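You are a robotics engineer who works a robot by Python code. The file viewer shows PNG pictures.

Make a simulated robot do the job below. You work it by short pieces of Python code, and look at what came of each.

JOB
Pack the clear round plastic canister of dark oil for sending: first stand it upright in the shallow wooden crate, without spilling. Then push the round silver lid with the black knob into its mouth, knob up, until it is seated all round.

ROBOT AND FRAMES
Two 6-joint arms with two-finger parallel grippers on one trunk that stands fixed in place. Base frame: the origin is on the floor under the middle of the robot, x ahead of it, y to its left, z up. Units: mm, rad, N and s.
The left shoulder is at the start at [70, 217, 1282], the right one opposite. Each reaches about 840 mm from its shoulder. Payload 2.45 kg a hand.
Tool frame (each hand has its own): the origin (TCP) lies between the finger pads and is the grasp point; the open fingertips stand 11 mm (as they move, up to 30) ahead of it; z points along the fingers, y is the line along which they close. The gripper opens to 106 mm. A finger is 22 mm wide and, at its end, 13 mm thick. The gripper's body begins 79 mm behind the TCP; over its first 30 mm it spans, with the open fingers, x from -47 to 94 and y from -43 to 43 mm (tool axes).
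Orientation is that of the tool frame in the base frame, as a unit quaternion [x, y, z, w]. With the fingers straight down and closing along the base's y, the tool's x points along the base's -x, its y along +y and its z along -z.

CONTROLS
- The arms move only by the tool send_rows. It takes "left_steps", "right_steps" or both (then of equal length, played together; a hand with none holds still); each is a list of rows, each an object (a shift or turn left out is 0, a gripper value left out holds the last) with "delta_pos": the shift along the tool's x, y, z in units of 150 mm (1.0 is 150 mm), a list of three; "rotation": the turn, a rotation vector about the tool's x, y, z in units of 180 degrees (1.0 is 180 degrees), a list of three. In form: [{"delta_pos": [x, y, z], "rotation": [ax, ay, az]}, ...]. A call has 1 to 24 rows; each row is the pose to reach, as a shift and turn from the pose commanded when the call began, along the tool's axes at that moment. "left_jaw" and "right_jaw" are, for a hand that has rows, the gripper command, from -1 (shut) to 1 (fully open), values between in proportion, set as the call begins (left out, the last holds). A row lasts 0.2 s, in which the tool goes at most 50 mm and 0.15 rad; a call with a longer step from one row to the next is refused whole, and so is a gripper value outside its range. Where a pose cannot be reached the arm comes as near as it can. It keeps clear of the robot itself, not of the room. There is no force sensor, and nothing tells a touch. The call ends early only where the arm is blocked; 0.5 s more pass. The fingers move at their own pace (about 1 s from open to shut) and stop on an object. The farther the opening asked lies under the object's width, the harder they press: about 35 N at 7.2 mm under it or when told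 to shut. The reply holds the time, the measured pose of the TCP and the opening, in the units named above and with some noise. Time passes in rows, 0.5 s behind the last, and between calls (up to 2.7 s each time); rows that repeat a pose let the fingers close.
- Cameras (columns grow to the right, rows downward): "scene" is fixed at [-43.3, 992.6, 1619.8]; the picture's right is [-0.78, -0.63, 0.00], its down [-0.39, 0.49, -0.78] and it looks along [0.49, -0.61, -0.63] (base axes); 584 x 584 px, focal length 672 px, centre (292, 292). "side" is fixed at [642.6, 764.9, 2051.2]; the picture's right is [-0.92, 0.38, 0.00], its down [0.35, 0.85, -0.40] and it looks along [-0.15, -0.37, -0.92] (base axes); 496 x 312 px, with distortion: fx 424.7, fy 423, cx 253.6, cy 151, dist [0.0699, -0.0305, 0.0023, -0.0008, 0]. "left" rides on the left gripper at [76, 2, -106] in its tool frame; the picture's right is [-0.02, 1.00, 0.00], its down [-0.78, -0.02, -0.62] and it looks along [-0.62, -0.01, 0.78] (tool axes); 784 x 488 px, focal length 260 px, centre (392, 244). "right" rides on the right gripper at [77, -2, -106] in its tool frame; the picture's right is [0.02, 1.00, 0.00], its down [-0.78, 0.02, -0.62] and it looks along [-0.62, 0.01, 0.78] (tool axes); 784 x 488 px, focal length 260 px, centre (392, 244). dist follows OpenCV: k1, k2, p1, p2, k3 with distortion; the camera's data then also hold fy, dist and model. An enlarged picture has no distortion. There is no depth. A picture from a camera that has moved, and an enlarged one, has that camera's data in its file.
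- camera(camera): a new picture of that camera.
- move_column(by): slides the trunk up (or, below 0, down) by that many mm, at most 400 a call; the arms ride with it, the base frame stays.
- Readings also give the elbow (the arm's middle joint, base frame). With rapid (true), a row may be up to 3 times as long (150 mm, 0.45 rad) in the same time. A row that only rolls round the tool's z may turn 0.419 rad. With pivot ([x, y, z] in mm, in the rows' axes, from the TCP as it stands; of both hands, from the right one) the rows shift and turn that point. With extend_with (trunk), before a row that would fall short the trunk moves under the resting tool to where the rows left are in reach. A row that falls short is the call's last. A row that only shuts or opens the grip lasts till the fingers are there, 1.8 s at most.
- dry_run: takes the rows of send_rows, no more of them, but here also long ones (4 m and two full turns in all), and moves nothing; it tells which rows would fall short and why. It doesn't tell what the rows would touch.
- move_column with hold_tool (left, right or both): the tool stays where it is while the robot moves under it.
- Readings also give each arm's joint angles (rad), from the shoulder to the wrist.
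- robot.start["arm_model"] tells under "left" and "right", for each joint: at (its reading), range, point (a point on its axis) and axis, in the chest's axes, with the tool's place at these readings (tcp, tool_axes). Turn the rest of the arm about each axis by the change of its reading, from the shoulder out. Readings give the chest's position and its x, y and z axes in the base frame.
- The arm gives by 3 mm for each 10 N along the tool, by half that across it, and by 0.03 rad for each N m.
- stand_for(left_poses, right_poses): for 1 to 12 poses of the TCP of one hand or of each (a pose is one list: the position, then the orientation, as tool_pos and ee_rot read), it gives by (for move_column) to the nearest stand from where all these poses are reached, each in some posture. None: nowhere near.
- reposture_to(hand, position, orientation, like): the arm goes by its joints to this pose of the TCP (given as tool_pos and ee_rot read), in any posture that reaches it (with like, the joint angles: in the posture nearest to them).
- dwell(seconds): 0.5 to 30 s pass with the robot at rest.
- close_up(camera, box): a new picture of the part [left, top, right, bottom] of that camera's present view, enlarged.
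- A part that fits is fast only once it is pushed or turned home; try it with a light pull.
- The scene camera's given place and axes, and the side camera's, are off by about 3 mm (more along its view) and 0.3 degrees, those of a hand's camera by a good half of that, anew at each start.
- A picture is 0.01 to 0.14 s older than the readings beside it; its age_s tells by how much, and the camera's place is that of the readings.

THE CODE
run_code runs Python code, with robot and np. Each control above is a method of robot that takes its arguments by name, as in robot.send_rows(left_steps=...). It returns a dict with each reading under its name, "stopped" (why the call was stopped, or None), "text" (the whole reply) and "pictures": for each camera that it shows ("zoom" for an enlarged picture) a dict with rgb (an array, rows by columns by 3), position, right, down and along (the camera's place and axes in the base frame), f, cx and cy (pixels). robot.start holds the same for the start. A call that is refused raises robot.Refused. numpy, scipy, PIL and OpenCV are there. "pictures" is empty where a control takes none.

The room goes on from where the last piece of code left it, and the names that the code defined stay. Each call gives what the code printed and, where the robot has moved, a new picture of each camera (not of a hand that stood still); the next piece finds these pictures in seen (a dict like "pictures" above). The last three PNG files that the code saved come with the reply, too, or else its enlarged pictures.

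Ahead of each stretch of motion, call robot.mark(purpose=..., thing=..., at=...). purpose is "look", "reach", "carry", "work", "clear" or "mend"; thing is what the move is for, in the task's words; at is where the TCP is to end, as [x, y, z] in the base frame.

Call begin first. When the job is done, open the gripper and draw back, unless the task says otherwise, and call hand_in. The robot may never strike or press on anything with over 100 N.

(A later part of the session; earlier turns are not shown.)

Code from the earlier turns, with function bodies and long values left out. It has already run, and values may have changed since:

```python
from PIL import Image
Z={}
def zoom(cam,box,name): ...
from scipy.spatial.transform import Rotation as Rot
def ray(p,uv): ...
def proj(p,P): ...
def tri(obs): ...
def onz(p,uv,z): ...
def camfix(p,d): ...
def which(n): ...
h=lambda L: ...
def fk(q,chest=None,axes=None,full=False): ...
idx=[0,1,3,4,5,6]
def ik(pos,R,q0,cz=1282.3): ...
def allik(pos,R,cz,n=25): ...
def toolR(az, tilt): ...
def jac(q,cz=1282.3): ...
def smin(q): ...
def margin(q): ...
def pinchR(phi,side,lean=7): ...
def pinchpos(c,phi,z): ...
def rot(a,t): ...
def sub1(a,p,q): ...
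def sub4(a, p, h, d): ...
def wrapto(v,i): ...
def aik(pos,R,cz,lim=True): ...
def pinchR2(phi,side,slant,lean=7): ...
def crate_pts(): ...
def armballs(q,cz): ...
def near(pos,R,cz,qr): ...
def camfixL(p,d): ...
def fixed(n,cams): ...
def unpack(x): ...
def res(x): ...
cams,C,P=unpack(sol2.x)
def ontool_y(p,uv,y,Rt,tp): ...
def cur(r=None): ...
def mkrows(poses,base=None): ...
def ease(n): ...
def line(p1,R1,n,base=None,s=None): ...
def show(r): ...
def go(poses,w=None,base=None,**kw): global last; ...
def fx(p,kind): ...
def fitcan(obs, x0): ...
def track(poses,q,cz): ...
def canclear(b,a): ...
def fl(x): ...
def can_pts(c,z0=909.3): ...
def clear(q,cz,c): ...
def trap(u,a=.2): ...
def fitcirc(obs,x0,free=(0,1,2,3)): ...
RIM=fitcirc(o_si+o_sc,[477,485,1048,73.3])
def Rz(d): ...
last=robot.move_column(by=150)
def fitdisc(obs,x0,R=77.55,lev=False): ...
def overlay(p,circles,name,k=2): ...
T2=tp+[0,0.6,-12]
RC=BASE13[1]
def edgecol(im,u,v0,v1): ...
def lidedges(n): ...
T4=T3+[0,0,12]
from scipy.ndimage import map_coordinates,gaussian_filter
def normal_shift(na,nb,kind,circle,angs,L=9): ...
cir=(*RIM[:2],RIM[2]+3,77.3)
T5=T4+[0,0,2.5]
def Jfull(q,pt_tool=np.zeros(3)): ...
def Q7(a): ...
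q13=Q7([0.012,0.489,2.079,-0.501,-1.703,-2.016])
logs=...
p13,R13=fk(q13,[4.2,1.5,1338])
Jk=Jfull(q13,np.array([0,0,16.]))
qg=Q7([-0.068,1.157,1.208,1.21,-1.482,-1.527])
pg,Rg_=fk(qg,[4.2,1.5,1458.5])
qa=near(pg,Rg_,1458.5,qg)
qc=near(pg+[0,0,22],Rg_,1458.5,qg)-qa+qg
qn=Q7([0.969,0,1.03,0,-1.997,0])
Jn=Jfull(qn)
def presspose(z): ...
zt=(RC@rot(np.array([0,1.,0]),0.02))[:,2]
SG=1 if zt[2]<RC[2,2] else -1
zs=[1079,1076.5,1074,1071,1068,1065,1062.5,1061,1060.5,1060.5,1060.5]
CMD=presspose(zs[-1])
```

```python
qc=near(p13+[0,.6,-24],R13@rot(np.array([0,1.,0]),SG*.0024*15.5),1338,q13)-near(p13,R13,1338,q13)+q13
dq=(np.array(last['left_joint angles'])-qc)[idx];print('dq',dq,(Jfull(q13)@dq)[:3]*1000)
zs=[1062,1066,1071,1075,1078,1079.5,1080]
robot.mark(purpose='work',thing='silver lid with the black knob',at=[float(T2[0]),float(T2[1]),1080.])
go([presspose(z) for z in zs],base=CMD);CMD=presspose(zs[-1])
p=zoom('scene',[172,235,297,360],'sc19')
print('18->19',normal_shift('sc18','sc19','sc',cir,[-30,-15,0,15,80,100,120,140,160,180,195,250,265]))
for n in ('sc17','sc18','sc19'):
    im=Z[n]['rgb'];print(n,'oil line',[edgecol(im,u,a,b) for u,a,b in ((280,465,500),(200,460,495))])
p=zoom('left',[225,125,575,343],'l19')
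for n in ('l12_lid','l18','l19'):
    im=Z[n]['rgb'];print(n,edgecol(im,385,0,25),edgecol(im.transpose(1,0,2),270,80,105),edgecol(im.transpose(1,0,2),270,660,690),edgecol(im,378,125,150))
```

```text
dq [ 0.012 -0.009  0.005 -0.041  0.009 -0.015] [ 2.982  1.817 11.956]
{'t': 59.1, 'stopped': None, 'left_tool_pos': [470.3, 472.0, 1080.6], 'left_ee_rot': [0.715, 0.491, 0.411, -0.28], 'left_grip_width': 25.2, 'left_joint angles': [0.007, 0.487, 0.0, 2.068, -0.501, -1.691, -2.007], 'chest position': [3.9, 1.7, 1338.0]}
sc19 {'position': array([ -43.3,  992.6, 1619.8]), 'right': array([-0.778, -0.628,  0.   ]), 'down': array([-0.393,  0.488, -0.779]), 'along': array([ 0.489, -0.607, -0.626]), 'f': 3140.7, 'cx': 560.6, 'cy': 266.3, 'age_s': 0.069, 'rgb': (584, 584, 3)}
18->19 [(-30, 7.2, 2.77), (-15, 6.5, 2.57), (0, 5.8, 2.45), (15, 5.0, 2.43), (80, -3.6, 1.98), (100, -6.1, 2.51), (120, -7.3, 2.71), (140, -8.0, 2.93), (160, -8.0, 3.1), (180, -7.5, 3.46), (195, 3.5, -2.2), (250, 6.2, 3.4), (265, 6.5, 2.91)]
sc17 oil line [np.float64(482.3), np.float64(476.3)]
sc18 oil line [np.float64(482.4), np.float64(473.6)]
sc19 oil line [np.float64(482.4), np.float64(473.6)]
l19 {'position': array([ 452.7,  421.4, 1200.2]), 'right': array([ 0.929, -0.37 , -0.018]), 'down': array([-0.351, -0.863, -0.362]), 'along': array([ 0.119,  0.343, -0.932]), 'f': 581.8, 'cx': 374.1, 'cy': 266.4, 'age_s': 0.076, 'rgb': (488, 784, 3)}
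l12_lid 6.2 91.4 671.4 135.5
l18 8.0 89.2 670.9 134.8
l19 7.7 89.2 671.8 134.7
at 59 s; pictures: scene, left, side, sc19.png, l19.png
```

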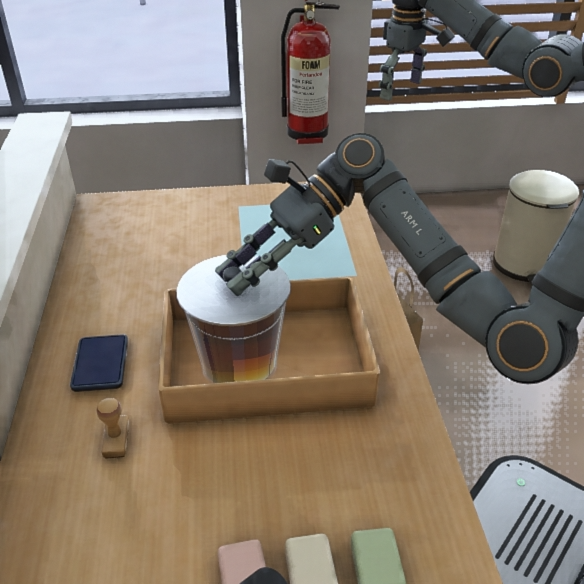

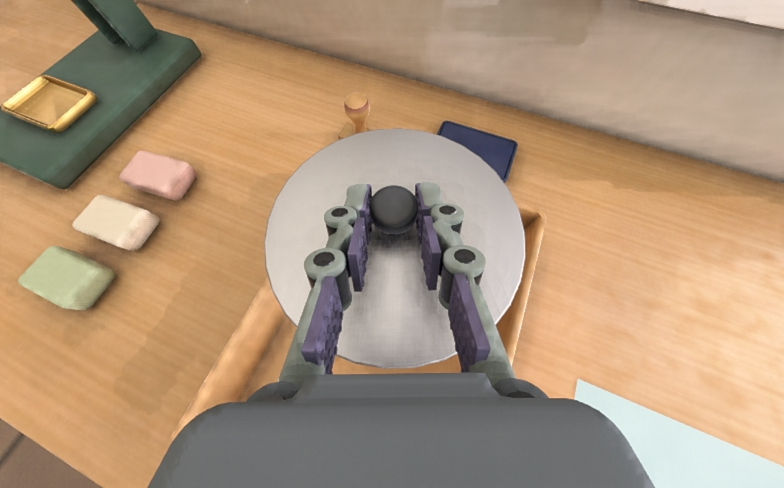

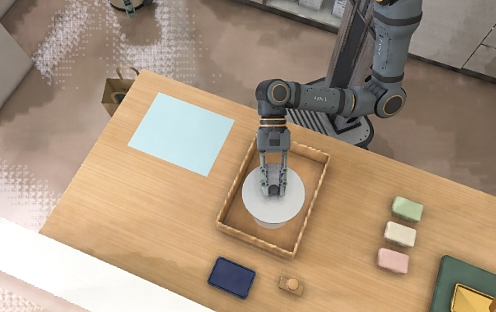

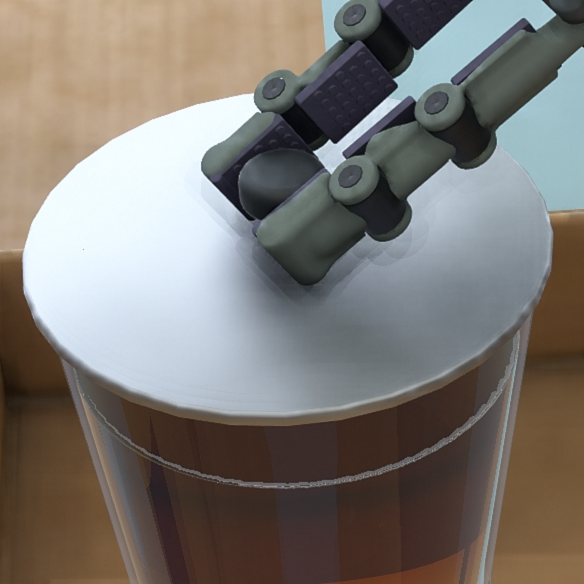

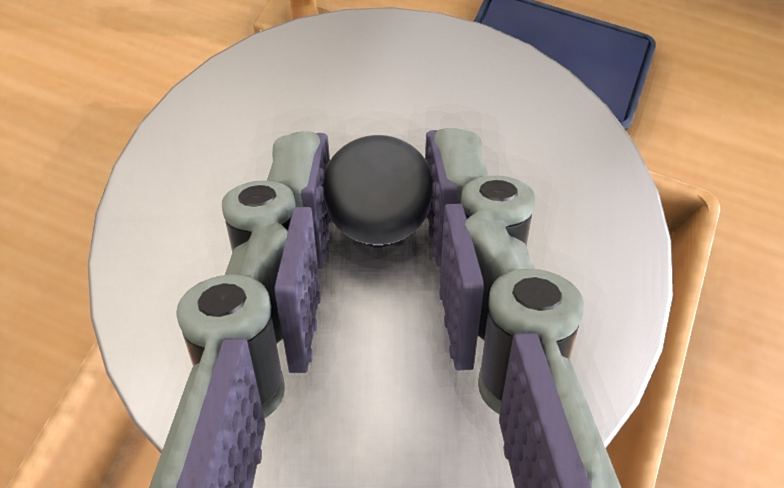

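```python
fwd=RC[:,2].copy();fwd[2]=0;fwd/=np.linalg.norm(fwd);AZ=np.degrees(np.arctan2(fwd[1],fwd[0]));TILT=np.degrees(np.arccos(-RC[2,2]));print(AZ,TILT)
KAX=np.array([T2[0],T2[1],0])+14.0*fwd;LTOP=1050.9;KC=np.r_[KAX[:2],LTOP+20.5];print(KC,RC.T@(KC-np.array([T2[0],T2[1],1077.1])))
def kpose(tilt,lift):
    R=toolR(AZ,tilt);k=tilt/TILT
    return (KC+[0,0,lift]-R@np.array([2.1*k,0,15*k+10*(1-k)]),R)
print(kpose(TILT,0)[0],kpose(0,0)[0])
q=np.array(last['left_joint angles'])
for tl,lf,cz in ((TILT,0,1338),(52,8,1338),(52,8,1400),(52,8,1450),(35,10,1450),(15,8,1450),(0,0,1450),(0,-18,1450),(0,90,1450),(0,60,1450)):
    qn=near(*kpose(tl,lf),cz,q);print(tl,lf,cz,None if qn is None else (np.round(qn[idx],2),round(margin(qn),2),round(smin(qn),2)))
    if qn is not None:q=qn
qv=near(*kpose(0,0),1450,q);print('tau per N',Jfull(qv)[2])
```

```text
68.90564818737573 59.89830856044556
[ 474.339  484.962 1071.4  ] [ 2.09   0.005 14.971]
[ 469.289  471.872 1077.106] [ 474.339  484.962 1081.4  ]
59.89830856044556 0 1338 (array([ 0.01,  0.47,  2.05, -0.51, -1.68, -2.01]), np.float64(0.33), np.float64(0.26))
52 8 1338 (array([ 0.07,  0.6 ,  2.06, -0.26, -1.8 , -1.99]), np.float64(0.2), np.float64(0.22))
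52 8 1400 (array([-0.01,  0.5 ,  1.96, -0.36, -1.64, -1.94]), np.float64(0.36), np.float64(0.28))
52 8 1450 (array([-0.04,  0.42,  1.85, -0.44, -1.51, -1.89]), np.float64(0.5), np.float64(0.33))
35 10 1450 (array([ 0.04,  0.64,  1.83,  0.06, -1.66, -1.88]), np.float64(0.35), np.float64(0.27))
15 8 1450 (array([ 0.16,  0.79,  1.66,  0.55, -1.71, -1.92]), np.float64(0.3), np.float64(0.26))
0 0 1450 (array([ 0.29,  0.8 ,  1.42,  0.78, -1.76, -2.05]), np.float64(0.25), np.float64(0.26))
0 -18 1450 (array([ 0.28,  0.77,  1.39,  0.75, -1.72, -2.06]), np.float64(0.29), np.float64(0.27))
0 90 1450 (array([ 0.39,  0.91,  1.53,  0.89, -1.93, -1.97]), np.float64(0.07), np.float64(0.22))
0 60 1450 (array([ 0.34,  0.88,  1.5 ,  0.86, -1.87, -1.99]), np.float64(0.14), np.float64(0.23))
tau per N [ 0.404  0.257  0.232 -0.    -0.     0.   ]
at 59 s; pictures: none, as the robot has not moved
```

```python
robot.mark(purpose='mend',thing='silver lid with the black knob',at=[float(v) for v in kpose(0,0)[0]])
ps_=[presspose(z) for z in (1078,1076.5,1076)]
go(ps_,base=CMD);CMD=ps_[-1]
ps_=[CMD,CMD,CMD,kpose(58.5,2),kpose(55,6),kpose(52,8)]
go(ps_,w=44,base=CMD);CMD=ps_[-1]
last=robot.move_column(by=112,hold_tool='left');show(last)
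b=cur();print(b[0]-CMD[0])
ps_=[kpose(52*(1-t),8*(1-t**3)+3*t**3) for t in trap(np.arange(1,10)/9,.25)]
go(ps_);CMD=ps_[-1];print(CMD[0])
p=zoom('scene',[172,215,297,340],'sc20')
p=zoom('left',[295,120,497,246],'l20')
```

```text
{'t': 59.9, 'stopped': None, 'left_tool_pos': [469.4, 471.7, 1076.1], 'left_ee_rot': [0.712, 0.491, 0.415, -0.282], 'left_grip_width': 25.2, 'left_joint angles': [-0.002, 0.478, 0.0, 2.063, -0.515, -1.674, -1.998], 'chest position': [3.5, 1.3, 1338.1]}
{'t': 62.1, 'stopped': None, 'left_tool_pos': [471.5, 472.1, 1086.0], 'left_ee_rot': [0.742, 0.508, 0.361, -0.247], 'left_grip_width': 44.0, 'left_joint angles': [0.066, 0.606, 0.0, 2.073, -0.253, -1.808, -1.979], 'chest position': [3.8, 1.6, 1338.0]}
{'t': 64.4, 'stopped': None, 'left_tool_pos': [471.7, 474.1, 1084.6], 'left_ee_rot': [0.742, 0.508, 0.362, -0.247], 'left_grip_width': 44.0, 'left_joint angles': [-0.052, 0.426, 0.0, 1.862, -0.436, -1.511, -1.888], 'chest position': [3.9, 0.5, 1451.4]}
[ 1.832  0.729 -2.192]
{'t': 66.8, 'stopped': None, 'left_tool_pos': [471.6, 483.9, 1085.2], 'left_ee_rot': [0.823, 0.567, 0.002, 0.0], 'left_grip_width': 44.0, 'left_joint angles': [0.26, 0.829, 0.0, 1.466, 0.81, -1.756, -2.016], 'chest position': [5.6, 2.2, 1450.1]}
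[ 474.339  484.962 1084.4  ]
sc20 {'position': array([ -43.3,  992.6, 1619.8]), 'right': array([-0.778, -0.628,  0.   ]), 'down': array([-0.393,  0.488, -0.779]), 'along': array([ 0.489, -0.607, -0.626]), 'f': 3140.7, 'cx': 560.6, 'cy': 359.7, 'age_s': 0.088, 'rgb': (584, 584, 3)}
l20 {'position': array([ 502.8,  555.5, 1192.1]), 'right': array([ 0.926, -0.379,  0.002]), 'down': array([-0.298, -0.725,  0.621]), 'along': array([-0.234, -0.575, -0.784]), 'f': 1006.7, 'cx': 376.5, 'cy': 480.3, 'age_s': 0.062, 'rgb': (488, 784, 3)}
at 67 s; pictures: scene, right, left, side, sc20.png, l20.png
```

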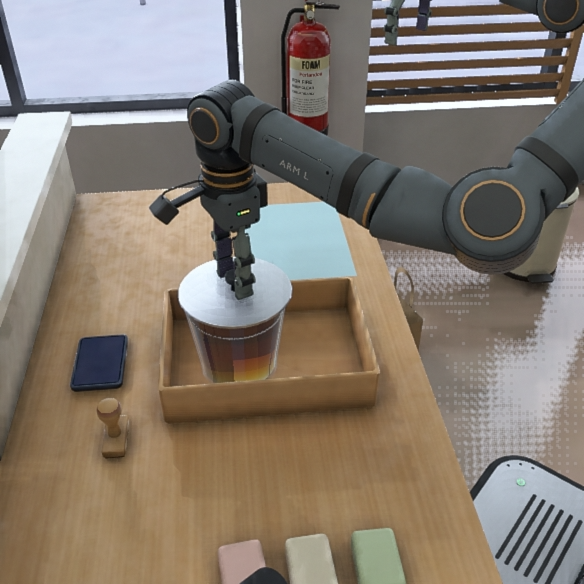

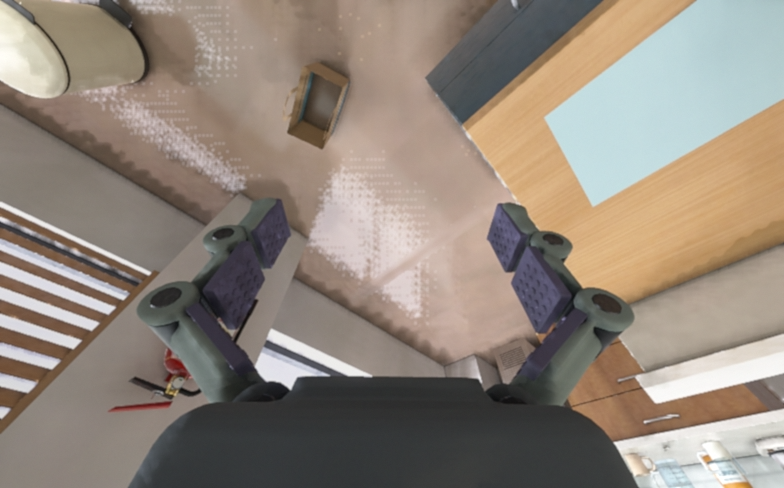

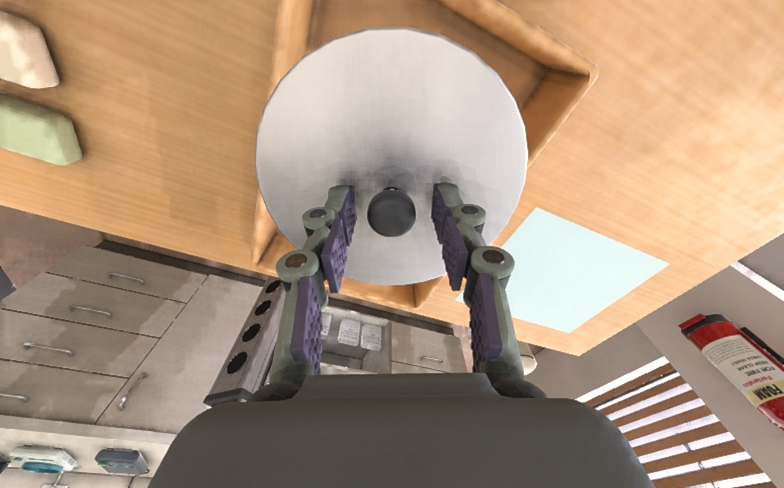

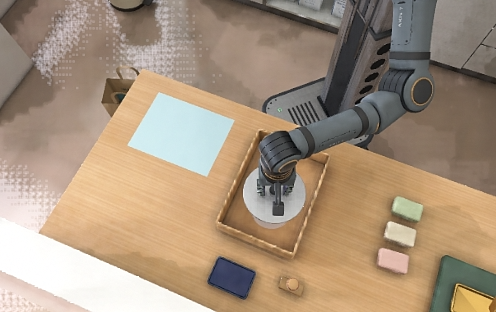

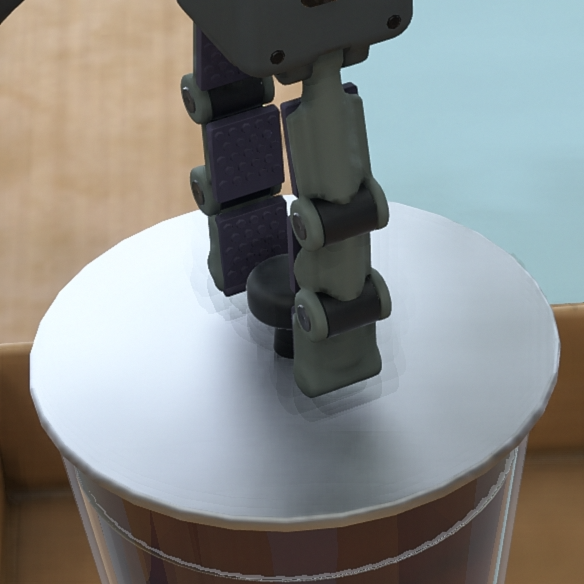

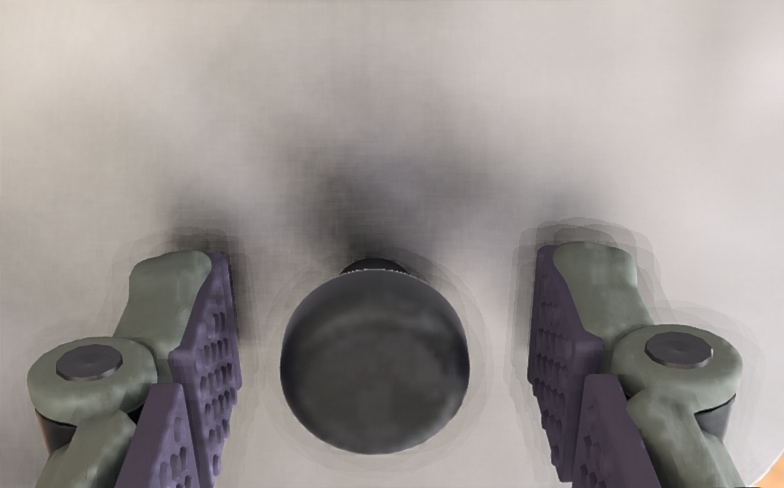

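```python
p=zoom('scene',[172,235,297,360],'sc21')
print('18->21',normal_shift('sc18','sc21','sc',cir,[-30,-15,0,15,45,80,100,120,140,160,180,195,225,250,265],L=12))
p=zoom('side',[215,160,335,235.5],'si21');Image.fromarray(p['rgb']).resize((992,624),Image.LANCZOS).save('si21.png')
p=zoom('left',[170,15,620,295],'l21')
```

```text
sc21 {'position': array([ -43.3,  992.6, 1619.8]), 'right': array([-0.778, -0.628,  0.   ]), 'down': array([-0.393,  0.488, -0.779]), 'along': array([ 0.489, -0.607, -0.626]), 'f': 3140.7, 'cx': 560.6, 'cy': 266.3, 'age_s': 0.088, 'rgb': (584, 584, 3)}
18->21 [(-30, -8.0, -3.08), (-15, -5.1, -2.02), (0, -6.0, -2.53), (15, -6.3, -3.06), (45, -6.0, -12.08), (80, -0.7, 0.39), (100, 1.5, -0.62), (120, 3.5, -1.3), (140, 5.1, -1.87), (160, 6.0, -2.33), (180, 6.7, -3.09), (195, 6.4, -4.03), (225, 5.8, 13.78), (250, 2.3, 1.26), (265, -0.4, -0.18)]
si21 {'position': array([ 642.6,  764.9, 2051.2]), 'right': array([-0.925,  0.381,  0.   ]), 'down': array([ 0.35 ,  0.849, -0.396]), 'along': array([-0.151, -0.366, -0.918]), 'f': 1751.8, 'cx': 159.9, 'cy': -37.0, 'age_s': 0.089, 'rgb': (312, 496, 3)}
l21 {'position': array([ 502.8,  555.5, 1192.1]), 'right': array([ 0.926, -0.379,  0.002]), 'down': array([-0.298, -0.725,  0.621]), 'along': array([-0.234, -0.575, -0.784]), 'f': 452.8, 'cx': 386.8, 'cy': 399.1, 'age_s': 0.062, 'rgb': (488, 784, 3)}
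at 67 s; pictures: sc21.png, si21.png, l21.png
```

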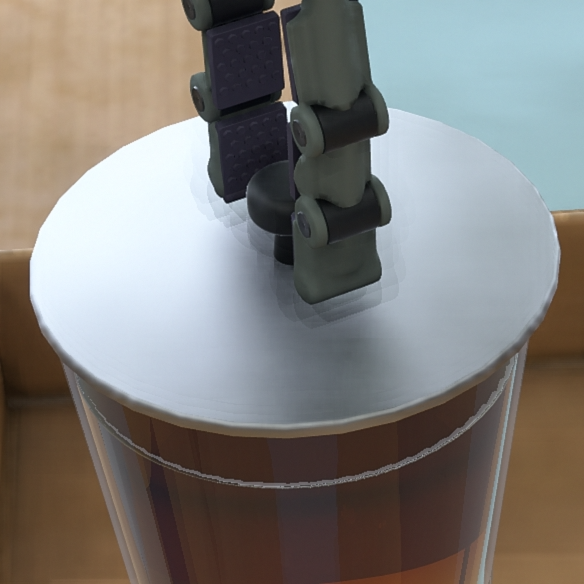

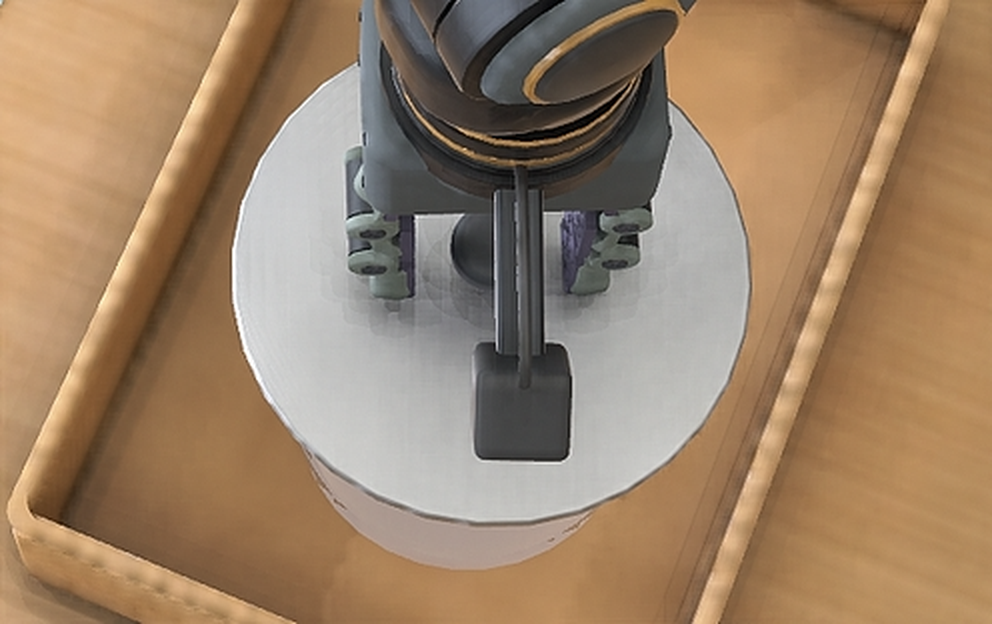

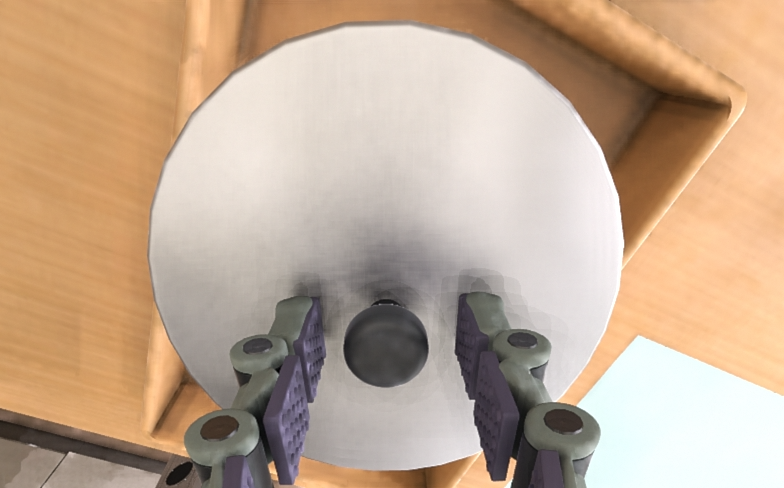

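```python
def rectify(p,z,c,half=130,res=.5):
    xs=np.arange(-half,half,res);X,Y=np.meshgrid(c[0]+xs,c[1]+xs);U=proj(p,np.c_[X.ravel(),Y.ravel(),np.full(X.size,z)])
    im=np.stack([map_coordinates(p['rgb'][...,k].astype(float),[U[:,1]-.5,U[:,0]-.5],order=1,cval=np.nan).reshape(X.shape) for k in range(3)],-1);return im
views=[fx(Z['sc10_knob'],'sc'),fx(Z['l10_lid'],'l'),fx(Z['l7_lid'],'l'),fixed('l_lid',cams)]
ims=[np.nan_to_num(rectify(v,900.4,(827.3,462.5))) for v in views]
Image.fromarray(np.vstack([np.hstack(ims[:2]),np.hstack(ims[2:])]).astype(np.uint8)).save('rect.png')
# wall foot from several views: n = (x+y)/sqrt2 of the foot for assumed table heights
for z in (897,900.4,904):
    f=lambda p,U:[round(float(onz(p,uv,z)[:2]@[.7071,.7071]),1) for uv in U]
    print(z,'sc',f(views[0],[(130,0),(52,275),(5,440)]),'l10',f(views[1],[(0,109),(200,53),(380,3)]),'l11',f(fx(Z['l11_lid'],'l'),[(0,98),(200,44)]),'l7',f(views[2],[(783,15),(690,232),(583,485)]),'l0',f(views[3],[(320,482),(784,170)]))
im=Z['sc10_knob']['rgb'][440:540,130:330];Image.fromarray(im).resize((1000,500),Image.BICUBIC).save('edge.png')
```

```text
897 sc [1000.1, 999.8, 999.7] l10 [1003.1, 1002.9, 1002.5] l11 [1001.5, 1001.2] l7 [1001.4, 1001.6, 1002.5] l0 [1001.9, 1002.2]
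900.4 sc [998.6, 998.3, 998.2] l10 [1000.1, 999.9, 999.6] l11 [998.2, 997.9] l7 [998.9, 999.2, 1000.1] l0 [998.9, 999.2]
904 sc [997.0, 996.7, 996.6] l10 [996.9, 996.8, 996.4] l11 [994.6, 994.3] l7 [996.4, 996.7, 997.5] l0 [995.8, 996.1]
at 67 s; pictures: rect.png, edge.png
```

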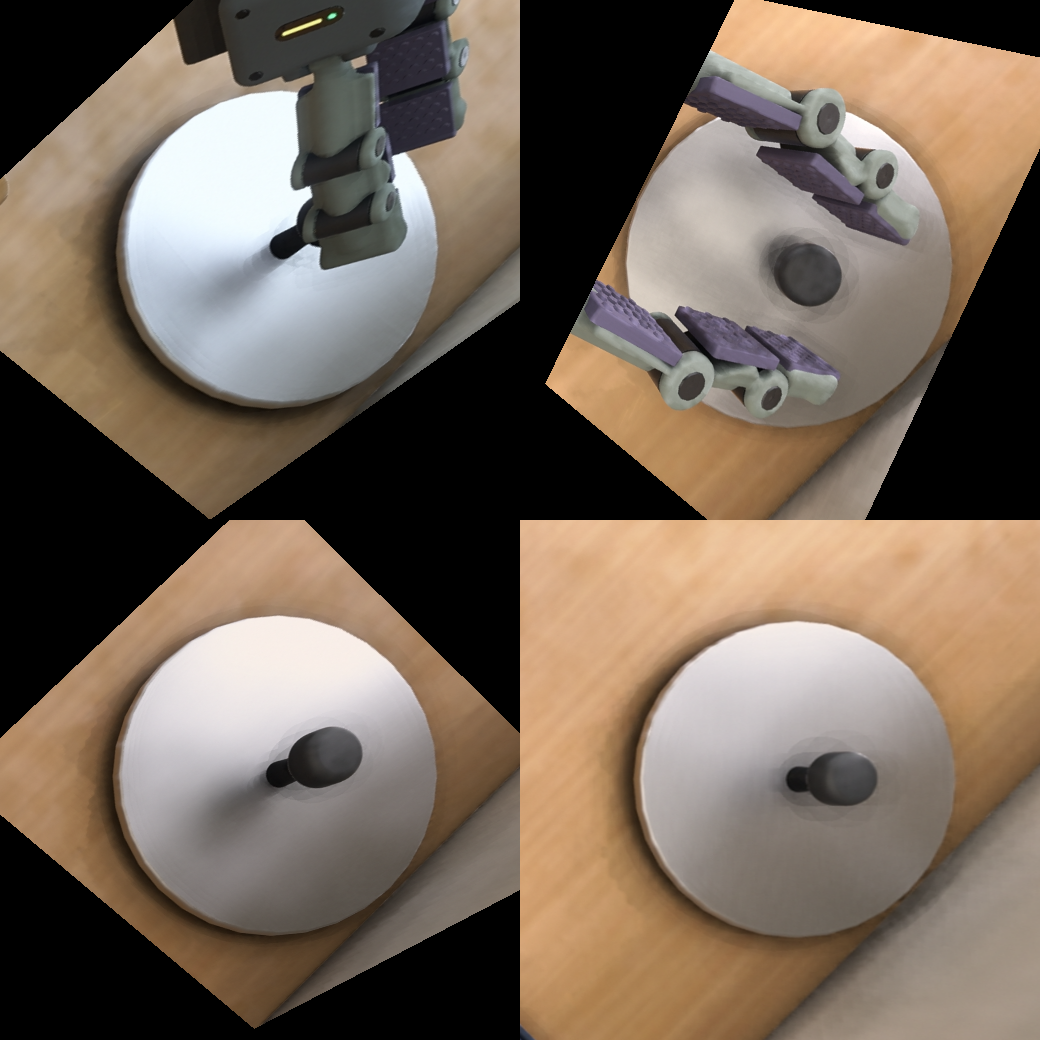

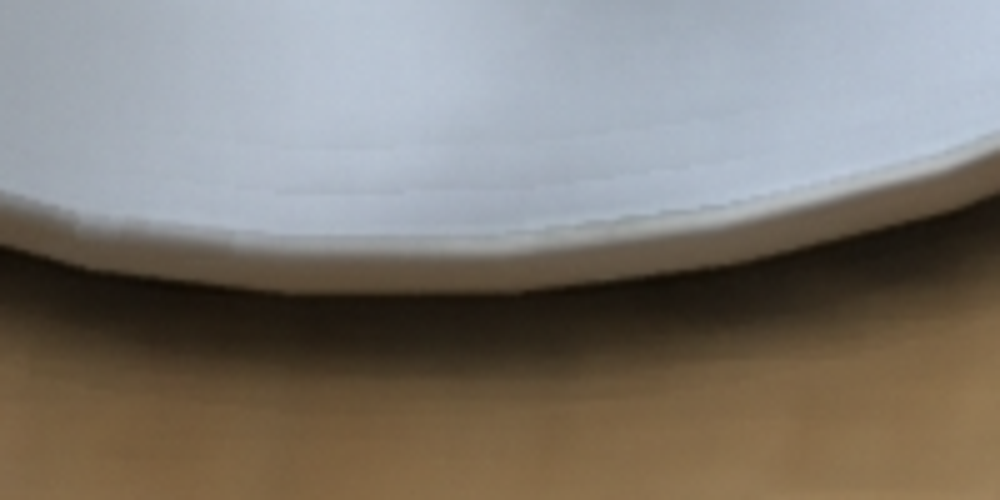

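```python
def lat_shift(na,nb,kind,circle,angs,L=8):
    # horizontal shift of an edge between two pictures, least squares over edge normals
    r=normal_shift(na,nb,kind,circle,angs,L);pa=fx(Z[na],kind);A=[];b=[];x,y,z,R=circle
    for a,s,_ in r:
        an=np.radians(a+np.array([-3,0,3]));X=np.c_[x+R*np.cos(an),y+R*np.sin(an),np.full(3,z)];U=proj(pa,X);t=U[2]-U[0];n=np.array([t[1],-t[0]])/np.linalg.norm(t)
        if n@(U[1]-proj(pa,np.array([x,y,z]))[0])<0:n=-n
        A.append([(proj(pa,X[1]+e)[0]-U[1])@n for e in np.eye(3)]);b.append(s)
    return np.array(A),np.array(b)
A,b=lat_shift('si12','si21','si',(*RIM[:2],907,56.4),[25,40,55,70,85,100,110],5);print('can base side',b,np.linalg.lstsq(A[:,:2],b,rcond=None)[0])
A2,b2=lat_shift('sc13','sc21','sc',(*RIM[:2],RIM[2]-28.8,66.4),[70,85,100,120,140,160,180,195,205],6);print('oil line scene',b2,np.linalg.lstsq(A2[:,:2],b2,rcond=None)[0])
CS=np.linalg.lstsq(np.vstack([A,A2])[:,:2],np.r_[b,b2],rcond=None)[0];print('canister shift',CS)
A,b=lat_shift('si14','si21','si',(*RIM[:2],1050,77.3),[-50,-30,-10,10,30,50,70,90,110,130,150,170,190],7)
A2,b2=lat_shift('sc14','sc21','sc',cir,[-15,0,15,45,80,100,120,140,160,180,195,225,250],12)
LS=np.linalg.lstsq(np.vstack([A,A2]),np.r_[b,b2],rcond=None)[0];print('lid shift since first seating',LS)
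tp,Rt=cur();pl=fx(Z['l21'],'l')
L21=fitcirc([(pl,[(385,22),(290,42),(210,95),(165,165),(149,245),(165,335),(200,400),(380,470),(450,460),(475,36),(555,88),(605,160),(623,240),(610,325),(575,390)])],[474,485,1051,77.4],(0,1,2))
print('lid in tool',Rt.T@(L21[:3]-tp))
```

```text
can base side [-0.5 -0.6 -0.7 -0.7 -0.7 -0.7 -0.5] [-0.159 -0.45 ]
oil line scene [-1.5 -1.4 -1.2 -0.8 -0.4 -0.   0.5  0.9  1.3] [-0.184 -0.47 ]
canister shift [-0.18  -0.464]
lid shift since first seating [-2.539 -0.051 -0.001]
[ 473.301  484.371 1050.656   77.4  ] rms 1.29
lid in tool [ 0.932  1.343 34.55 ]
at 67 s; pictures: none, as the robot has not moved
```

```python
tp,Rt=cur();RV=toolR(AZ,0)
V0=tp+[1.3,-0.7,-4.5]
robot.mark(purpose='mend',thing='silver lid with the black knob',at=[float(v) for v in V0])
go(line(V0,RV,3),w=33)
go([(V0,RV)],w=0,base=(V0,RV));CMD=(V0,RV);print(V0)
p=zoom('scene',[172,235,297,360],'sc22');p=zoom('side',[215,160,335,235.5],'si22')
def lidshift(n):
    A,b=lat_shift('si14','si'+n,'si',(*RIM[:2],1050,77.3),[-50,-30,-10,10,30,50,70,90,110,130,150,170,190],7)
    A2,b2=lat_shift('sc14','sc'+n,'sc',cir,[-15,0,15,45,80,100,120,140,160,180,195,225,250],12)
    LS=np.linalg.lstsq(np.vstack([A,A2]),np.r_[b,b2],rcond=None)[0]
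    A,b=lat_shift('si12','si'+n,'si',(*RIM[:2],907,56.4),[25,40,55,70,85,100,110],5)
    A2,b2=lat_shift('sc13','sc'+n,'sc',(*RIM[:2],RIM[2]-28.8,66.4),[70,85,100,120,140,160,180,195,205],6)
    CS=np.linalg.lstsq(np.vstack([A,A2]),np.r_[b,b2],rcond=None)[0]
    print('lid shift',LS,'can shift',CS,'lid off axis',np.array([476.6,484.7])+LS[:2]-RIM[:2]-CS[:2]);return LS,CS
lidshift('22')
```

```text
{'t': 67.6, 'stopped': None, 'left_tool_pos': [473.8, 483.7, 1081.6], 'left_ee_rot': [0.823, 0.567, 0.0, 0.0], 'left_grip_width': 32.7, 'left_joint angles': [0.267, 0.817, 0.0, 1.452, 0.796, -1.752, -2.025], 'chest position': [5.7, 2.2, 1450.1]}
{'t': 68.3, 'stopped': None, 'left_tool_pos': [473.9, 483.4, 1081.9], 'left_ee_rot': [0.824, 0.566, -0.001, 0.001], 'left_grip_width': 24.7, 'left_joint angles': [0.269, 0.815, 0.0, 1.452, 0.796, -1.752, -2.025], 'chest position': [5.6, 2.2, 1450.1]}
[ 472.9  483.2 1080.7]
sc22 {'position': array([ -43.3,  992.6, 1619.8]), 'right': array([-0.778, -0.628,  0.   ]), 'down': array([-0.393,  0.488, -0.779]), 'along': array([ 0.489, -0.607, -0.626]), 'f': 3140.7, 'cx': 560.6, 'cy': 266.3, 'age_s': 0.069, 'rgb': (584, 584, 3)}
si22 {'position': array([ 642.6,  764.9, 2051.2]), 'right': array([-0.925,  0.381,  0.   ]), 'down': array([ 0.35 ,  0.849, -0.396]), 'along': array([-0.151, -0.366, -0.918]), 'f': 1751.8, 'cx': 159.9, 'cy': -37.0, 'age_s': 0.069, 'rgb': (312, 496, 3)}
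lid shift [-0.118 -1.054 -0.004] can shift [-0.144 -0.496 -0.039] lid off axis [0.078 0.161]
at 68 s; pictures: scene, left, side, sc22.png, si22.png
```

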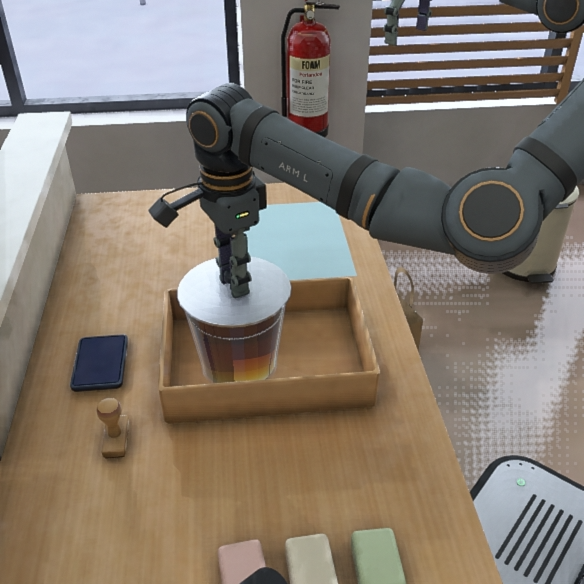

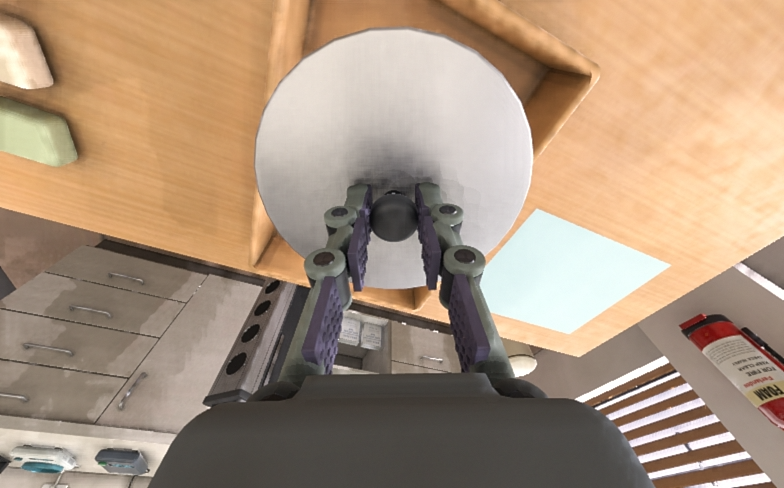

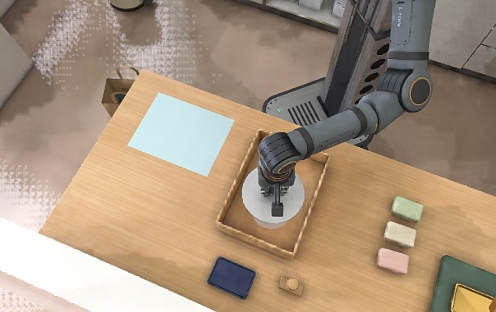

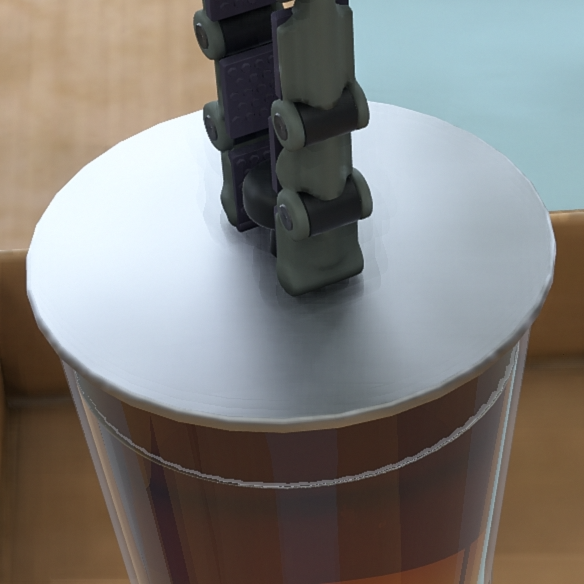

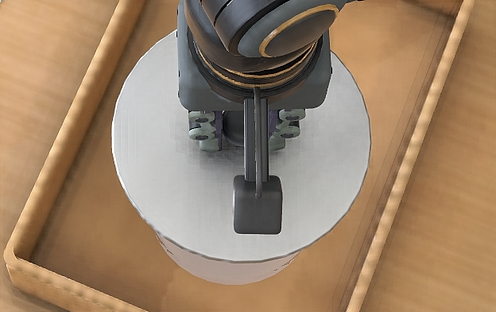

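```python
qV=np.array(last['left_joint angles']);chV=np.array(last['chest position']);pV=cur()[0]
robot.mark(purpose='work',thing='silver lid with the black knob',at=[float(v) for v in V0+[0,0,-1]])
ps_=[(V0+[0,0,-d],RV) for d in (1.5,4,7,10,12.5,14.3,15,15)]
go(ps_,base=CMD);CMD=ps_[-1]
def defl(d):
    p0,R0=fk(qV,[4.2,1.5,1450]);qc=near(p0+[0,0,-d],R0,1450,qV)-near(p0,R0,1450,qV)+qV
    dq=(np.array(last['left_joint angles'])-qc)[idx];print('dq',dq,(Jfull(qV)@dq)[:3]*1000,'chest',np.array(last['chest position'])-chV,'tcp',cur()[0]-pV)
defl(15)
p=zoom('scene',[172,235,297,360],'sc23');p=zoom('side',[215,160,335,235.5],'si23');lidshift('23')
```

```text
{'t': 70.0, 'stopped': None, 'left_tool_pos': [474.3, 484.0, 1081.5], 'left_ee_rot': [0.824, 0.567, 0.004, -0.002], 'left_grip_width': 24.7, 'left_joint angles': [0.284, 0.798, 0.0, 1.429, 0.768, -1.751, -2.04], 'chest position': [0.2, -1.3, 1450.9]}
dq [ 0.023  0.006  0.003 -0.004 -0.027  0.001] [ 2.511  2.376 11.336] chest [-5.4 -3.5  0.8] tcp [ 0.4  0.6 -0.4]
sc23 {'position': array([ -43.3,  992.6, 1619.8]), 'right': array([-0.778, -0.628,  0.   ]), 'down': array([-0.393,  0.488, -0.779]), 'along': array([ 0.489, -0.607, -0.626]), 'f': 3140.7, 'cx': 560.6, 'cy': 266.3, 'age_s': 0.066, 'rgb': (584, 584, 3)}
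si23 {'position': array([ 642.6,  764.9, 2051.2]), 'right': array([-0.925,  0.381,  0.   ]), 'down': array([ 0.35 ,  0.849, -0.396]), 'along': array([-0.151, -0.366, -0.918]), 'f': 1751.8, 'cx': 159.9, 'cy': -37.0, 'age_s': 0.066, 'rgb': (312, 496, 3)}
lid shift [-0.108 -1.239 -0.13 ] can shift [-0.189 -0.653 -0.023] lid off axis [0.133 0.132]
at 70 s; pictures: scene, side, sc23.png, si23.png
```

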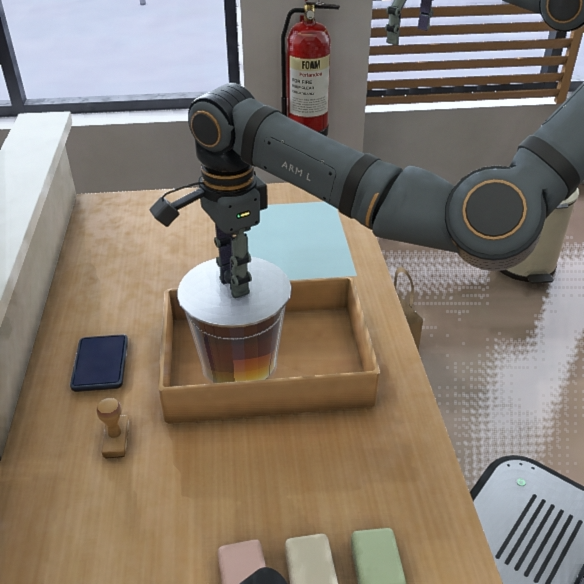

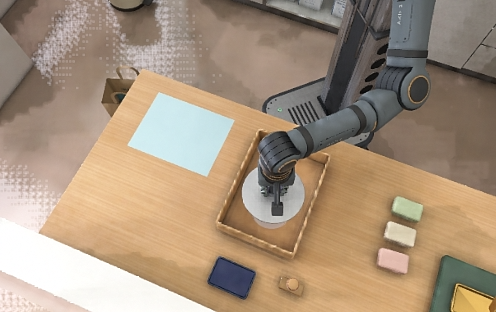

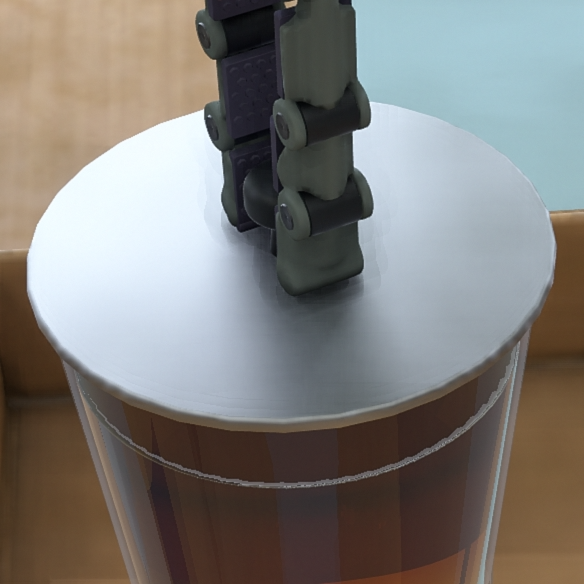

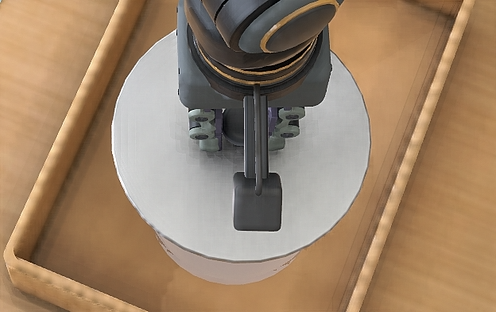

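```python
robot.mark(purpose='work',thing='silver lid with the black knob',at=[float(v) for v in V0+[0,0,1.5]])
ps_=[(V0+[0,0,-d],RV) for d in (13.5,10,6,2.5,0,-1,-1.5)]
go(ps_,base=CMD);CMD=ps_[-1]
defl(-1.5)
p=zoom('scene',[172,235,297,360],'sc24');p=zoom('side',[215,160,335,235.5],'si24');lidshift('24')
print(normal_shift('sc22','sc24','sc',cir,[-30,-15,0,15,80,100,120,140,160,180,195,250,265]))
```

```text
{'t': 72.2, 'stopped': None, 'left_tool_pos': [474.0, 485.2, 1083.0], 'left_ee_rot': [0.824, 0.566, -0.002, -0.001], 'left_grip_width': 24.7, 'left_joint angles': [0.271, 0.815, 0.0, 1.454, 0.796, -1.759, -2.023], 'chest position': [5.5, 1.5, 1450.1]}
dq [ 0.001 -0.002 -0.    -0.002 -0.004  0.   ] [-0.471 -0.513 -0.25 ] chest [-0.1 -0.7  0. ] tcp [0.1 1.8 1.1]
sc24 {'position': array([ -43.3,  992.6, 1619.8]), 'right': array([-0.778, -0.628,  0.   ]), 'down': array([-0.393,  0.488, -0.779]), 'along': array([ 0.489, -0.607, -0.626]), 'f': 3140.7, 'cx': 560.6, 'cy': 266.3, 'age_s': 0.078, 'rgb': (584, 584, 3)}
si24 {'position': array([ 642.6,  764.9, 2051.2]), 'right': array([-0.925,  0.381,  0.   ]), 'down': array([ 0.35 ,  0.849, -0.396]), 'along': array([-0.151, -0.366, -0.918]), 'f': 1751.8, 'cx': 159.9, 'cy': -37.0, 'age_s': 0.079, 'rgb': (312, 496, 3)}
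lid shift [ 0.045 -1.494  0.927] can shift [-0.085 -0.706 -0.048] lid off axis [ 0.183 -0.069]
[(-30, 3.0, 1.16), (-15, 2.4, 0.95), (0, 2.0, 0.84), (15, 1.6, 0.78), (80, -2.5, 1.38), (100, -3.3, 1.36), (120, -3.7, 1.38), (140, -3.9, 1.43), (160, -3.8, 1.47), (180, -3.2, 1.47), (195, -2.1, 1.32), (250, 3.0, 1.65), (265, 3.1, 1.39)]
at 72 s; pictures: scene, side, sc24.png, si24.png
```

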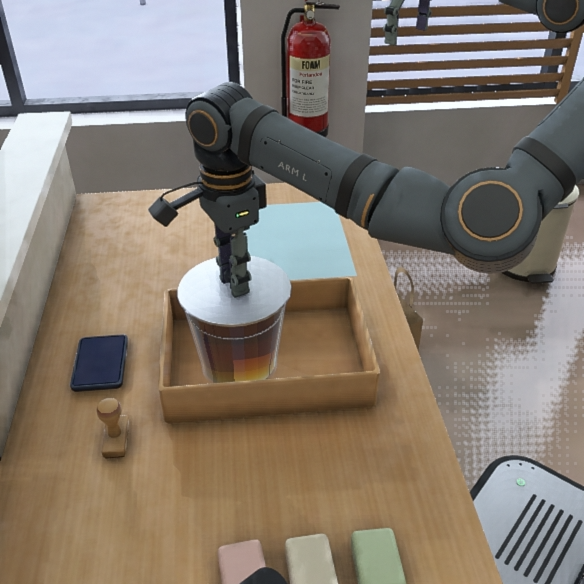

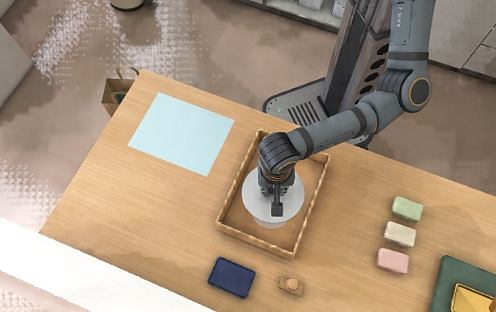

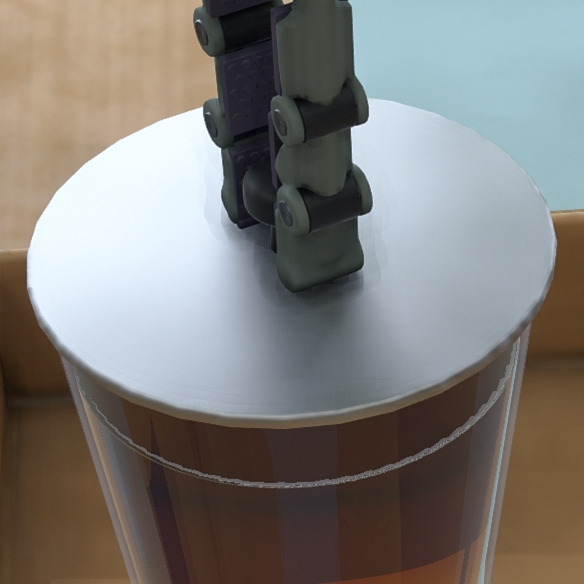

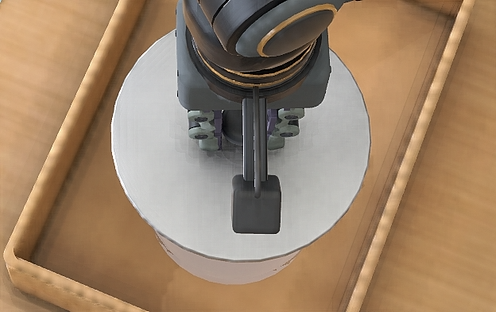

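```python
robot.mark(purpose='work',thing='silver lid with the black knob',at=[float(v) for v in V0+[0,0,-1]])
ps_=[(V0+[0,0,-d],RV) for d in (0,3,7,11,14.5,17,18)]
go(ps_,base=CMD);CMD=ps_[-1];defl(18)
p=zoom('scene',[172,235,297,360],'sc25');p=zoom('side',[215,160,335,235.5],'si25');LS,CS=lidshift('25')
slip=pV[2]-cur()[0][2]
if last['stopped'] is None and slip<1.5 and abs(LS[2])<.5 and np.linalg.norm(CS[:2])<1.5:
    ps_=[(V0+[0,0,-d],RV) for d in (19.5,21,21.5,21.5)]
    go(ps_,base=CMD);CMD=ps_[-1];defl(21.5)
    p=zoom('scene',[172,235,297,360],'sc26');p=zoom('side',[215,160,335,235.5],'si26');lidshift('26')
```

```text
{'t': 73.7, 'stopped': None, 'left_tool_pos': [475.3, 483.5, 1081.8], 'left_ee_rot': [0.823, 0.567, 0.004, -0.001], 'left_grip_width': 24.7, 'left_joint angles': [0.288, 0.796, 0.0, 1.424, 0.766, -1.751, -2.044], 'chest position': [-0.3, -2.5, 1451.6]}
dq [ 0.029  0.008  0.003 -0.001 -0.033  0.   ] [ 3.173  2.767 14.252] chest [-5.9 -4.7  1.5] tcp [ 1.4  0.1 -0.1]
sc25 {'position': array([ -43.3,  992.6, 1619.8]), 'right': array([-0.778, -0.628,  0.   ]), 'down': array([-0.393,  0.488, -0.779]), 'along': array([ 0.489, -0.607, -0.626]), 'f': 3140.7, 'cx': 560.6, 'cy': 266.3, 'age_s': 0.092, 'rgb': (584, 584, 3)}
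si25 {'position': array([ 642.6,  764.9, 2051.2]), 'right': array([-0.925,  0.381,  0.   ]), 'down': array([ 0.35 ,  0.849, -0.396]), 'along': array([-0.151, -0.366, -0.918]), 'f': 1751.8, 'cx': 159.9, 'cy': -37.0, 'age_s': 0.093, 'rgb': (312, 496, 3)}
lid shift [ 0.438 -1.648 -0.133] can shift [-0.16  -0.81  -0.099] lid off axis [ 0.65  -0.119]
{'t': 74.6, 'stopped': None, 'left_tool_pos': [475.3, 483.3, 1081.8], 'left_ee_rot': [0.823, 0.567, 0.005, -0.002], 'left_grip_width': 24.7, 'left_joint angles': [0.291, 0.792, 0.0, 1.417, 0.761, -1.749, -2.049], 'chest position': [-0.8, -4.4, 1451.2]}
dq [ 0.033  0.01   0.003  0.    -0.038 -0.001] [ 3.623  3.265 16.283] chest [-6.4 -6.6  1.1] tcp [ 1.4 -0.1 -0.1]
sc26 {'position': array([ -43.3,  992.6, 1619.8]), 'right': array([-0.778, -0.628,  0.   ]), 'down': array([-0.393,  0.488, -0.779]), 'along': array([ 0.489, -0.607, -0.626]), 'f': 3140.7, 'cx': 560.6, 'cy': 266.3, 'age_s': 0.091, 'rgb': (584, 584, 3)}
si26 {'position': array([ 642.6,  764.9, 2051.2]), 'right': array([-0.925,  0.381,  0.   ]), 'down': array([ 0.35 ,  0.849, -0.396]), 'along': array([-0.151, -0.366, -0.918]), 'f': 1751.8, 'cx': 159.9, 'cy': -37.0, 'age_s': 0.091, 'rgb': (312, 496, 3)}
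lid shift [ 0.476 -1.757 -0.178] can shift [-0.167 -0.876 -0.077] lid off axis [ 0.696 -0.162]
at 75 s; pictures: scene, right, side, si25.png, sc26.png, si26.png
```

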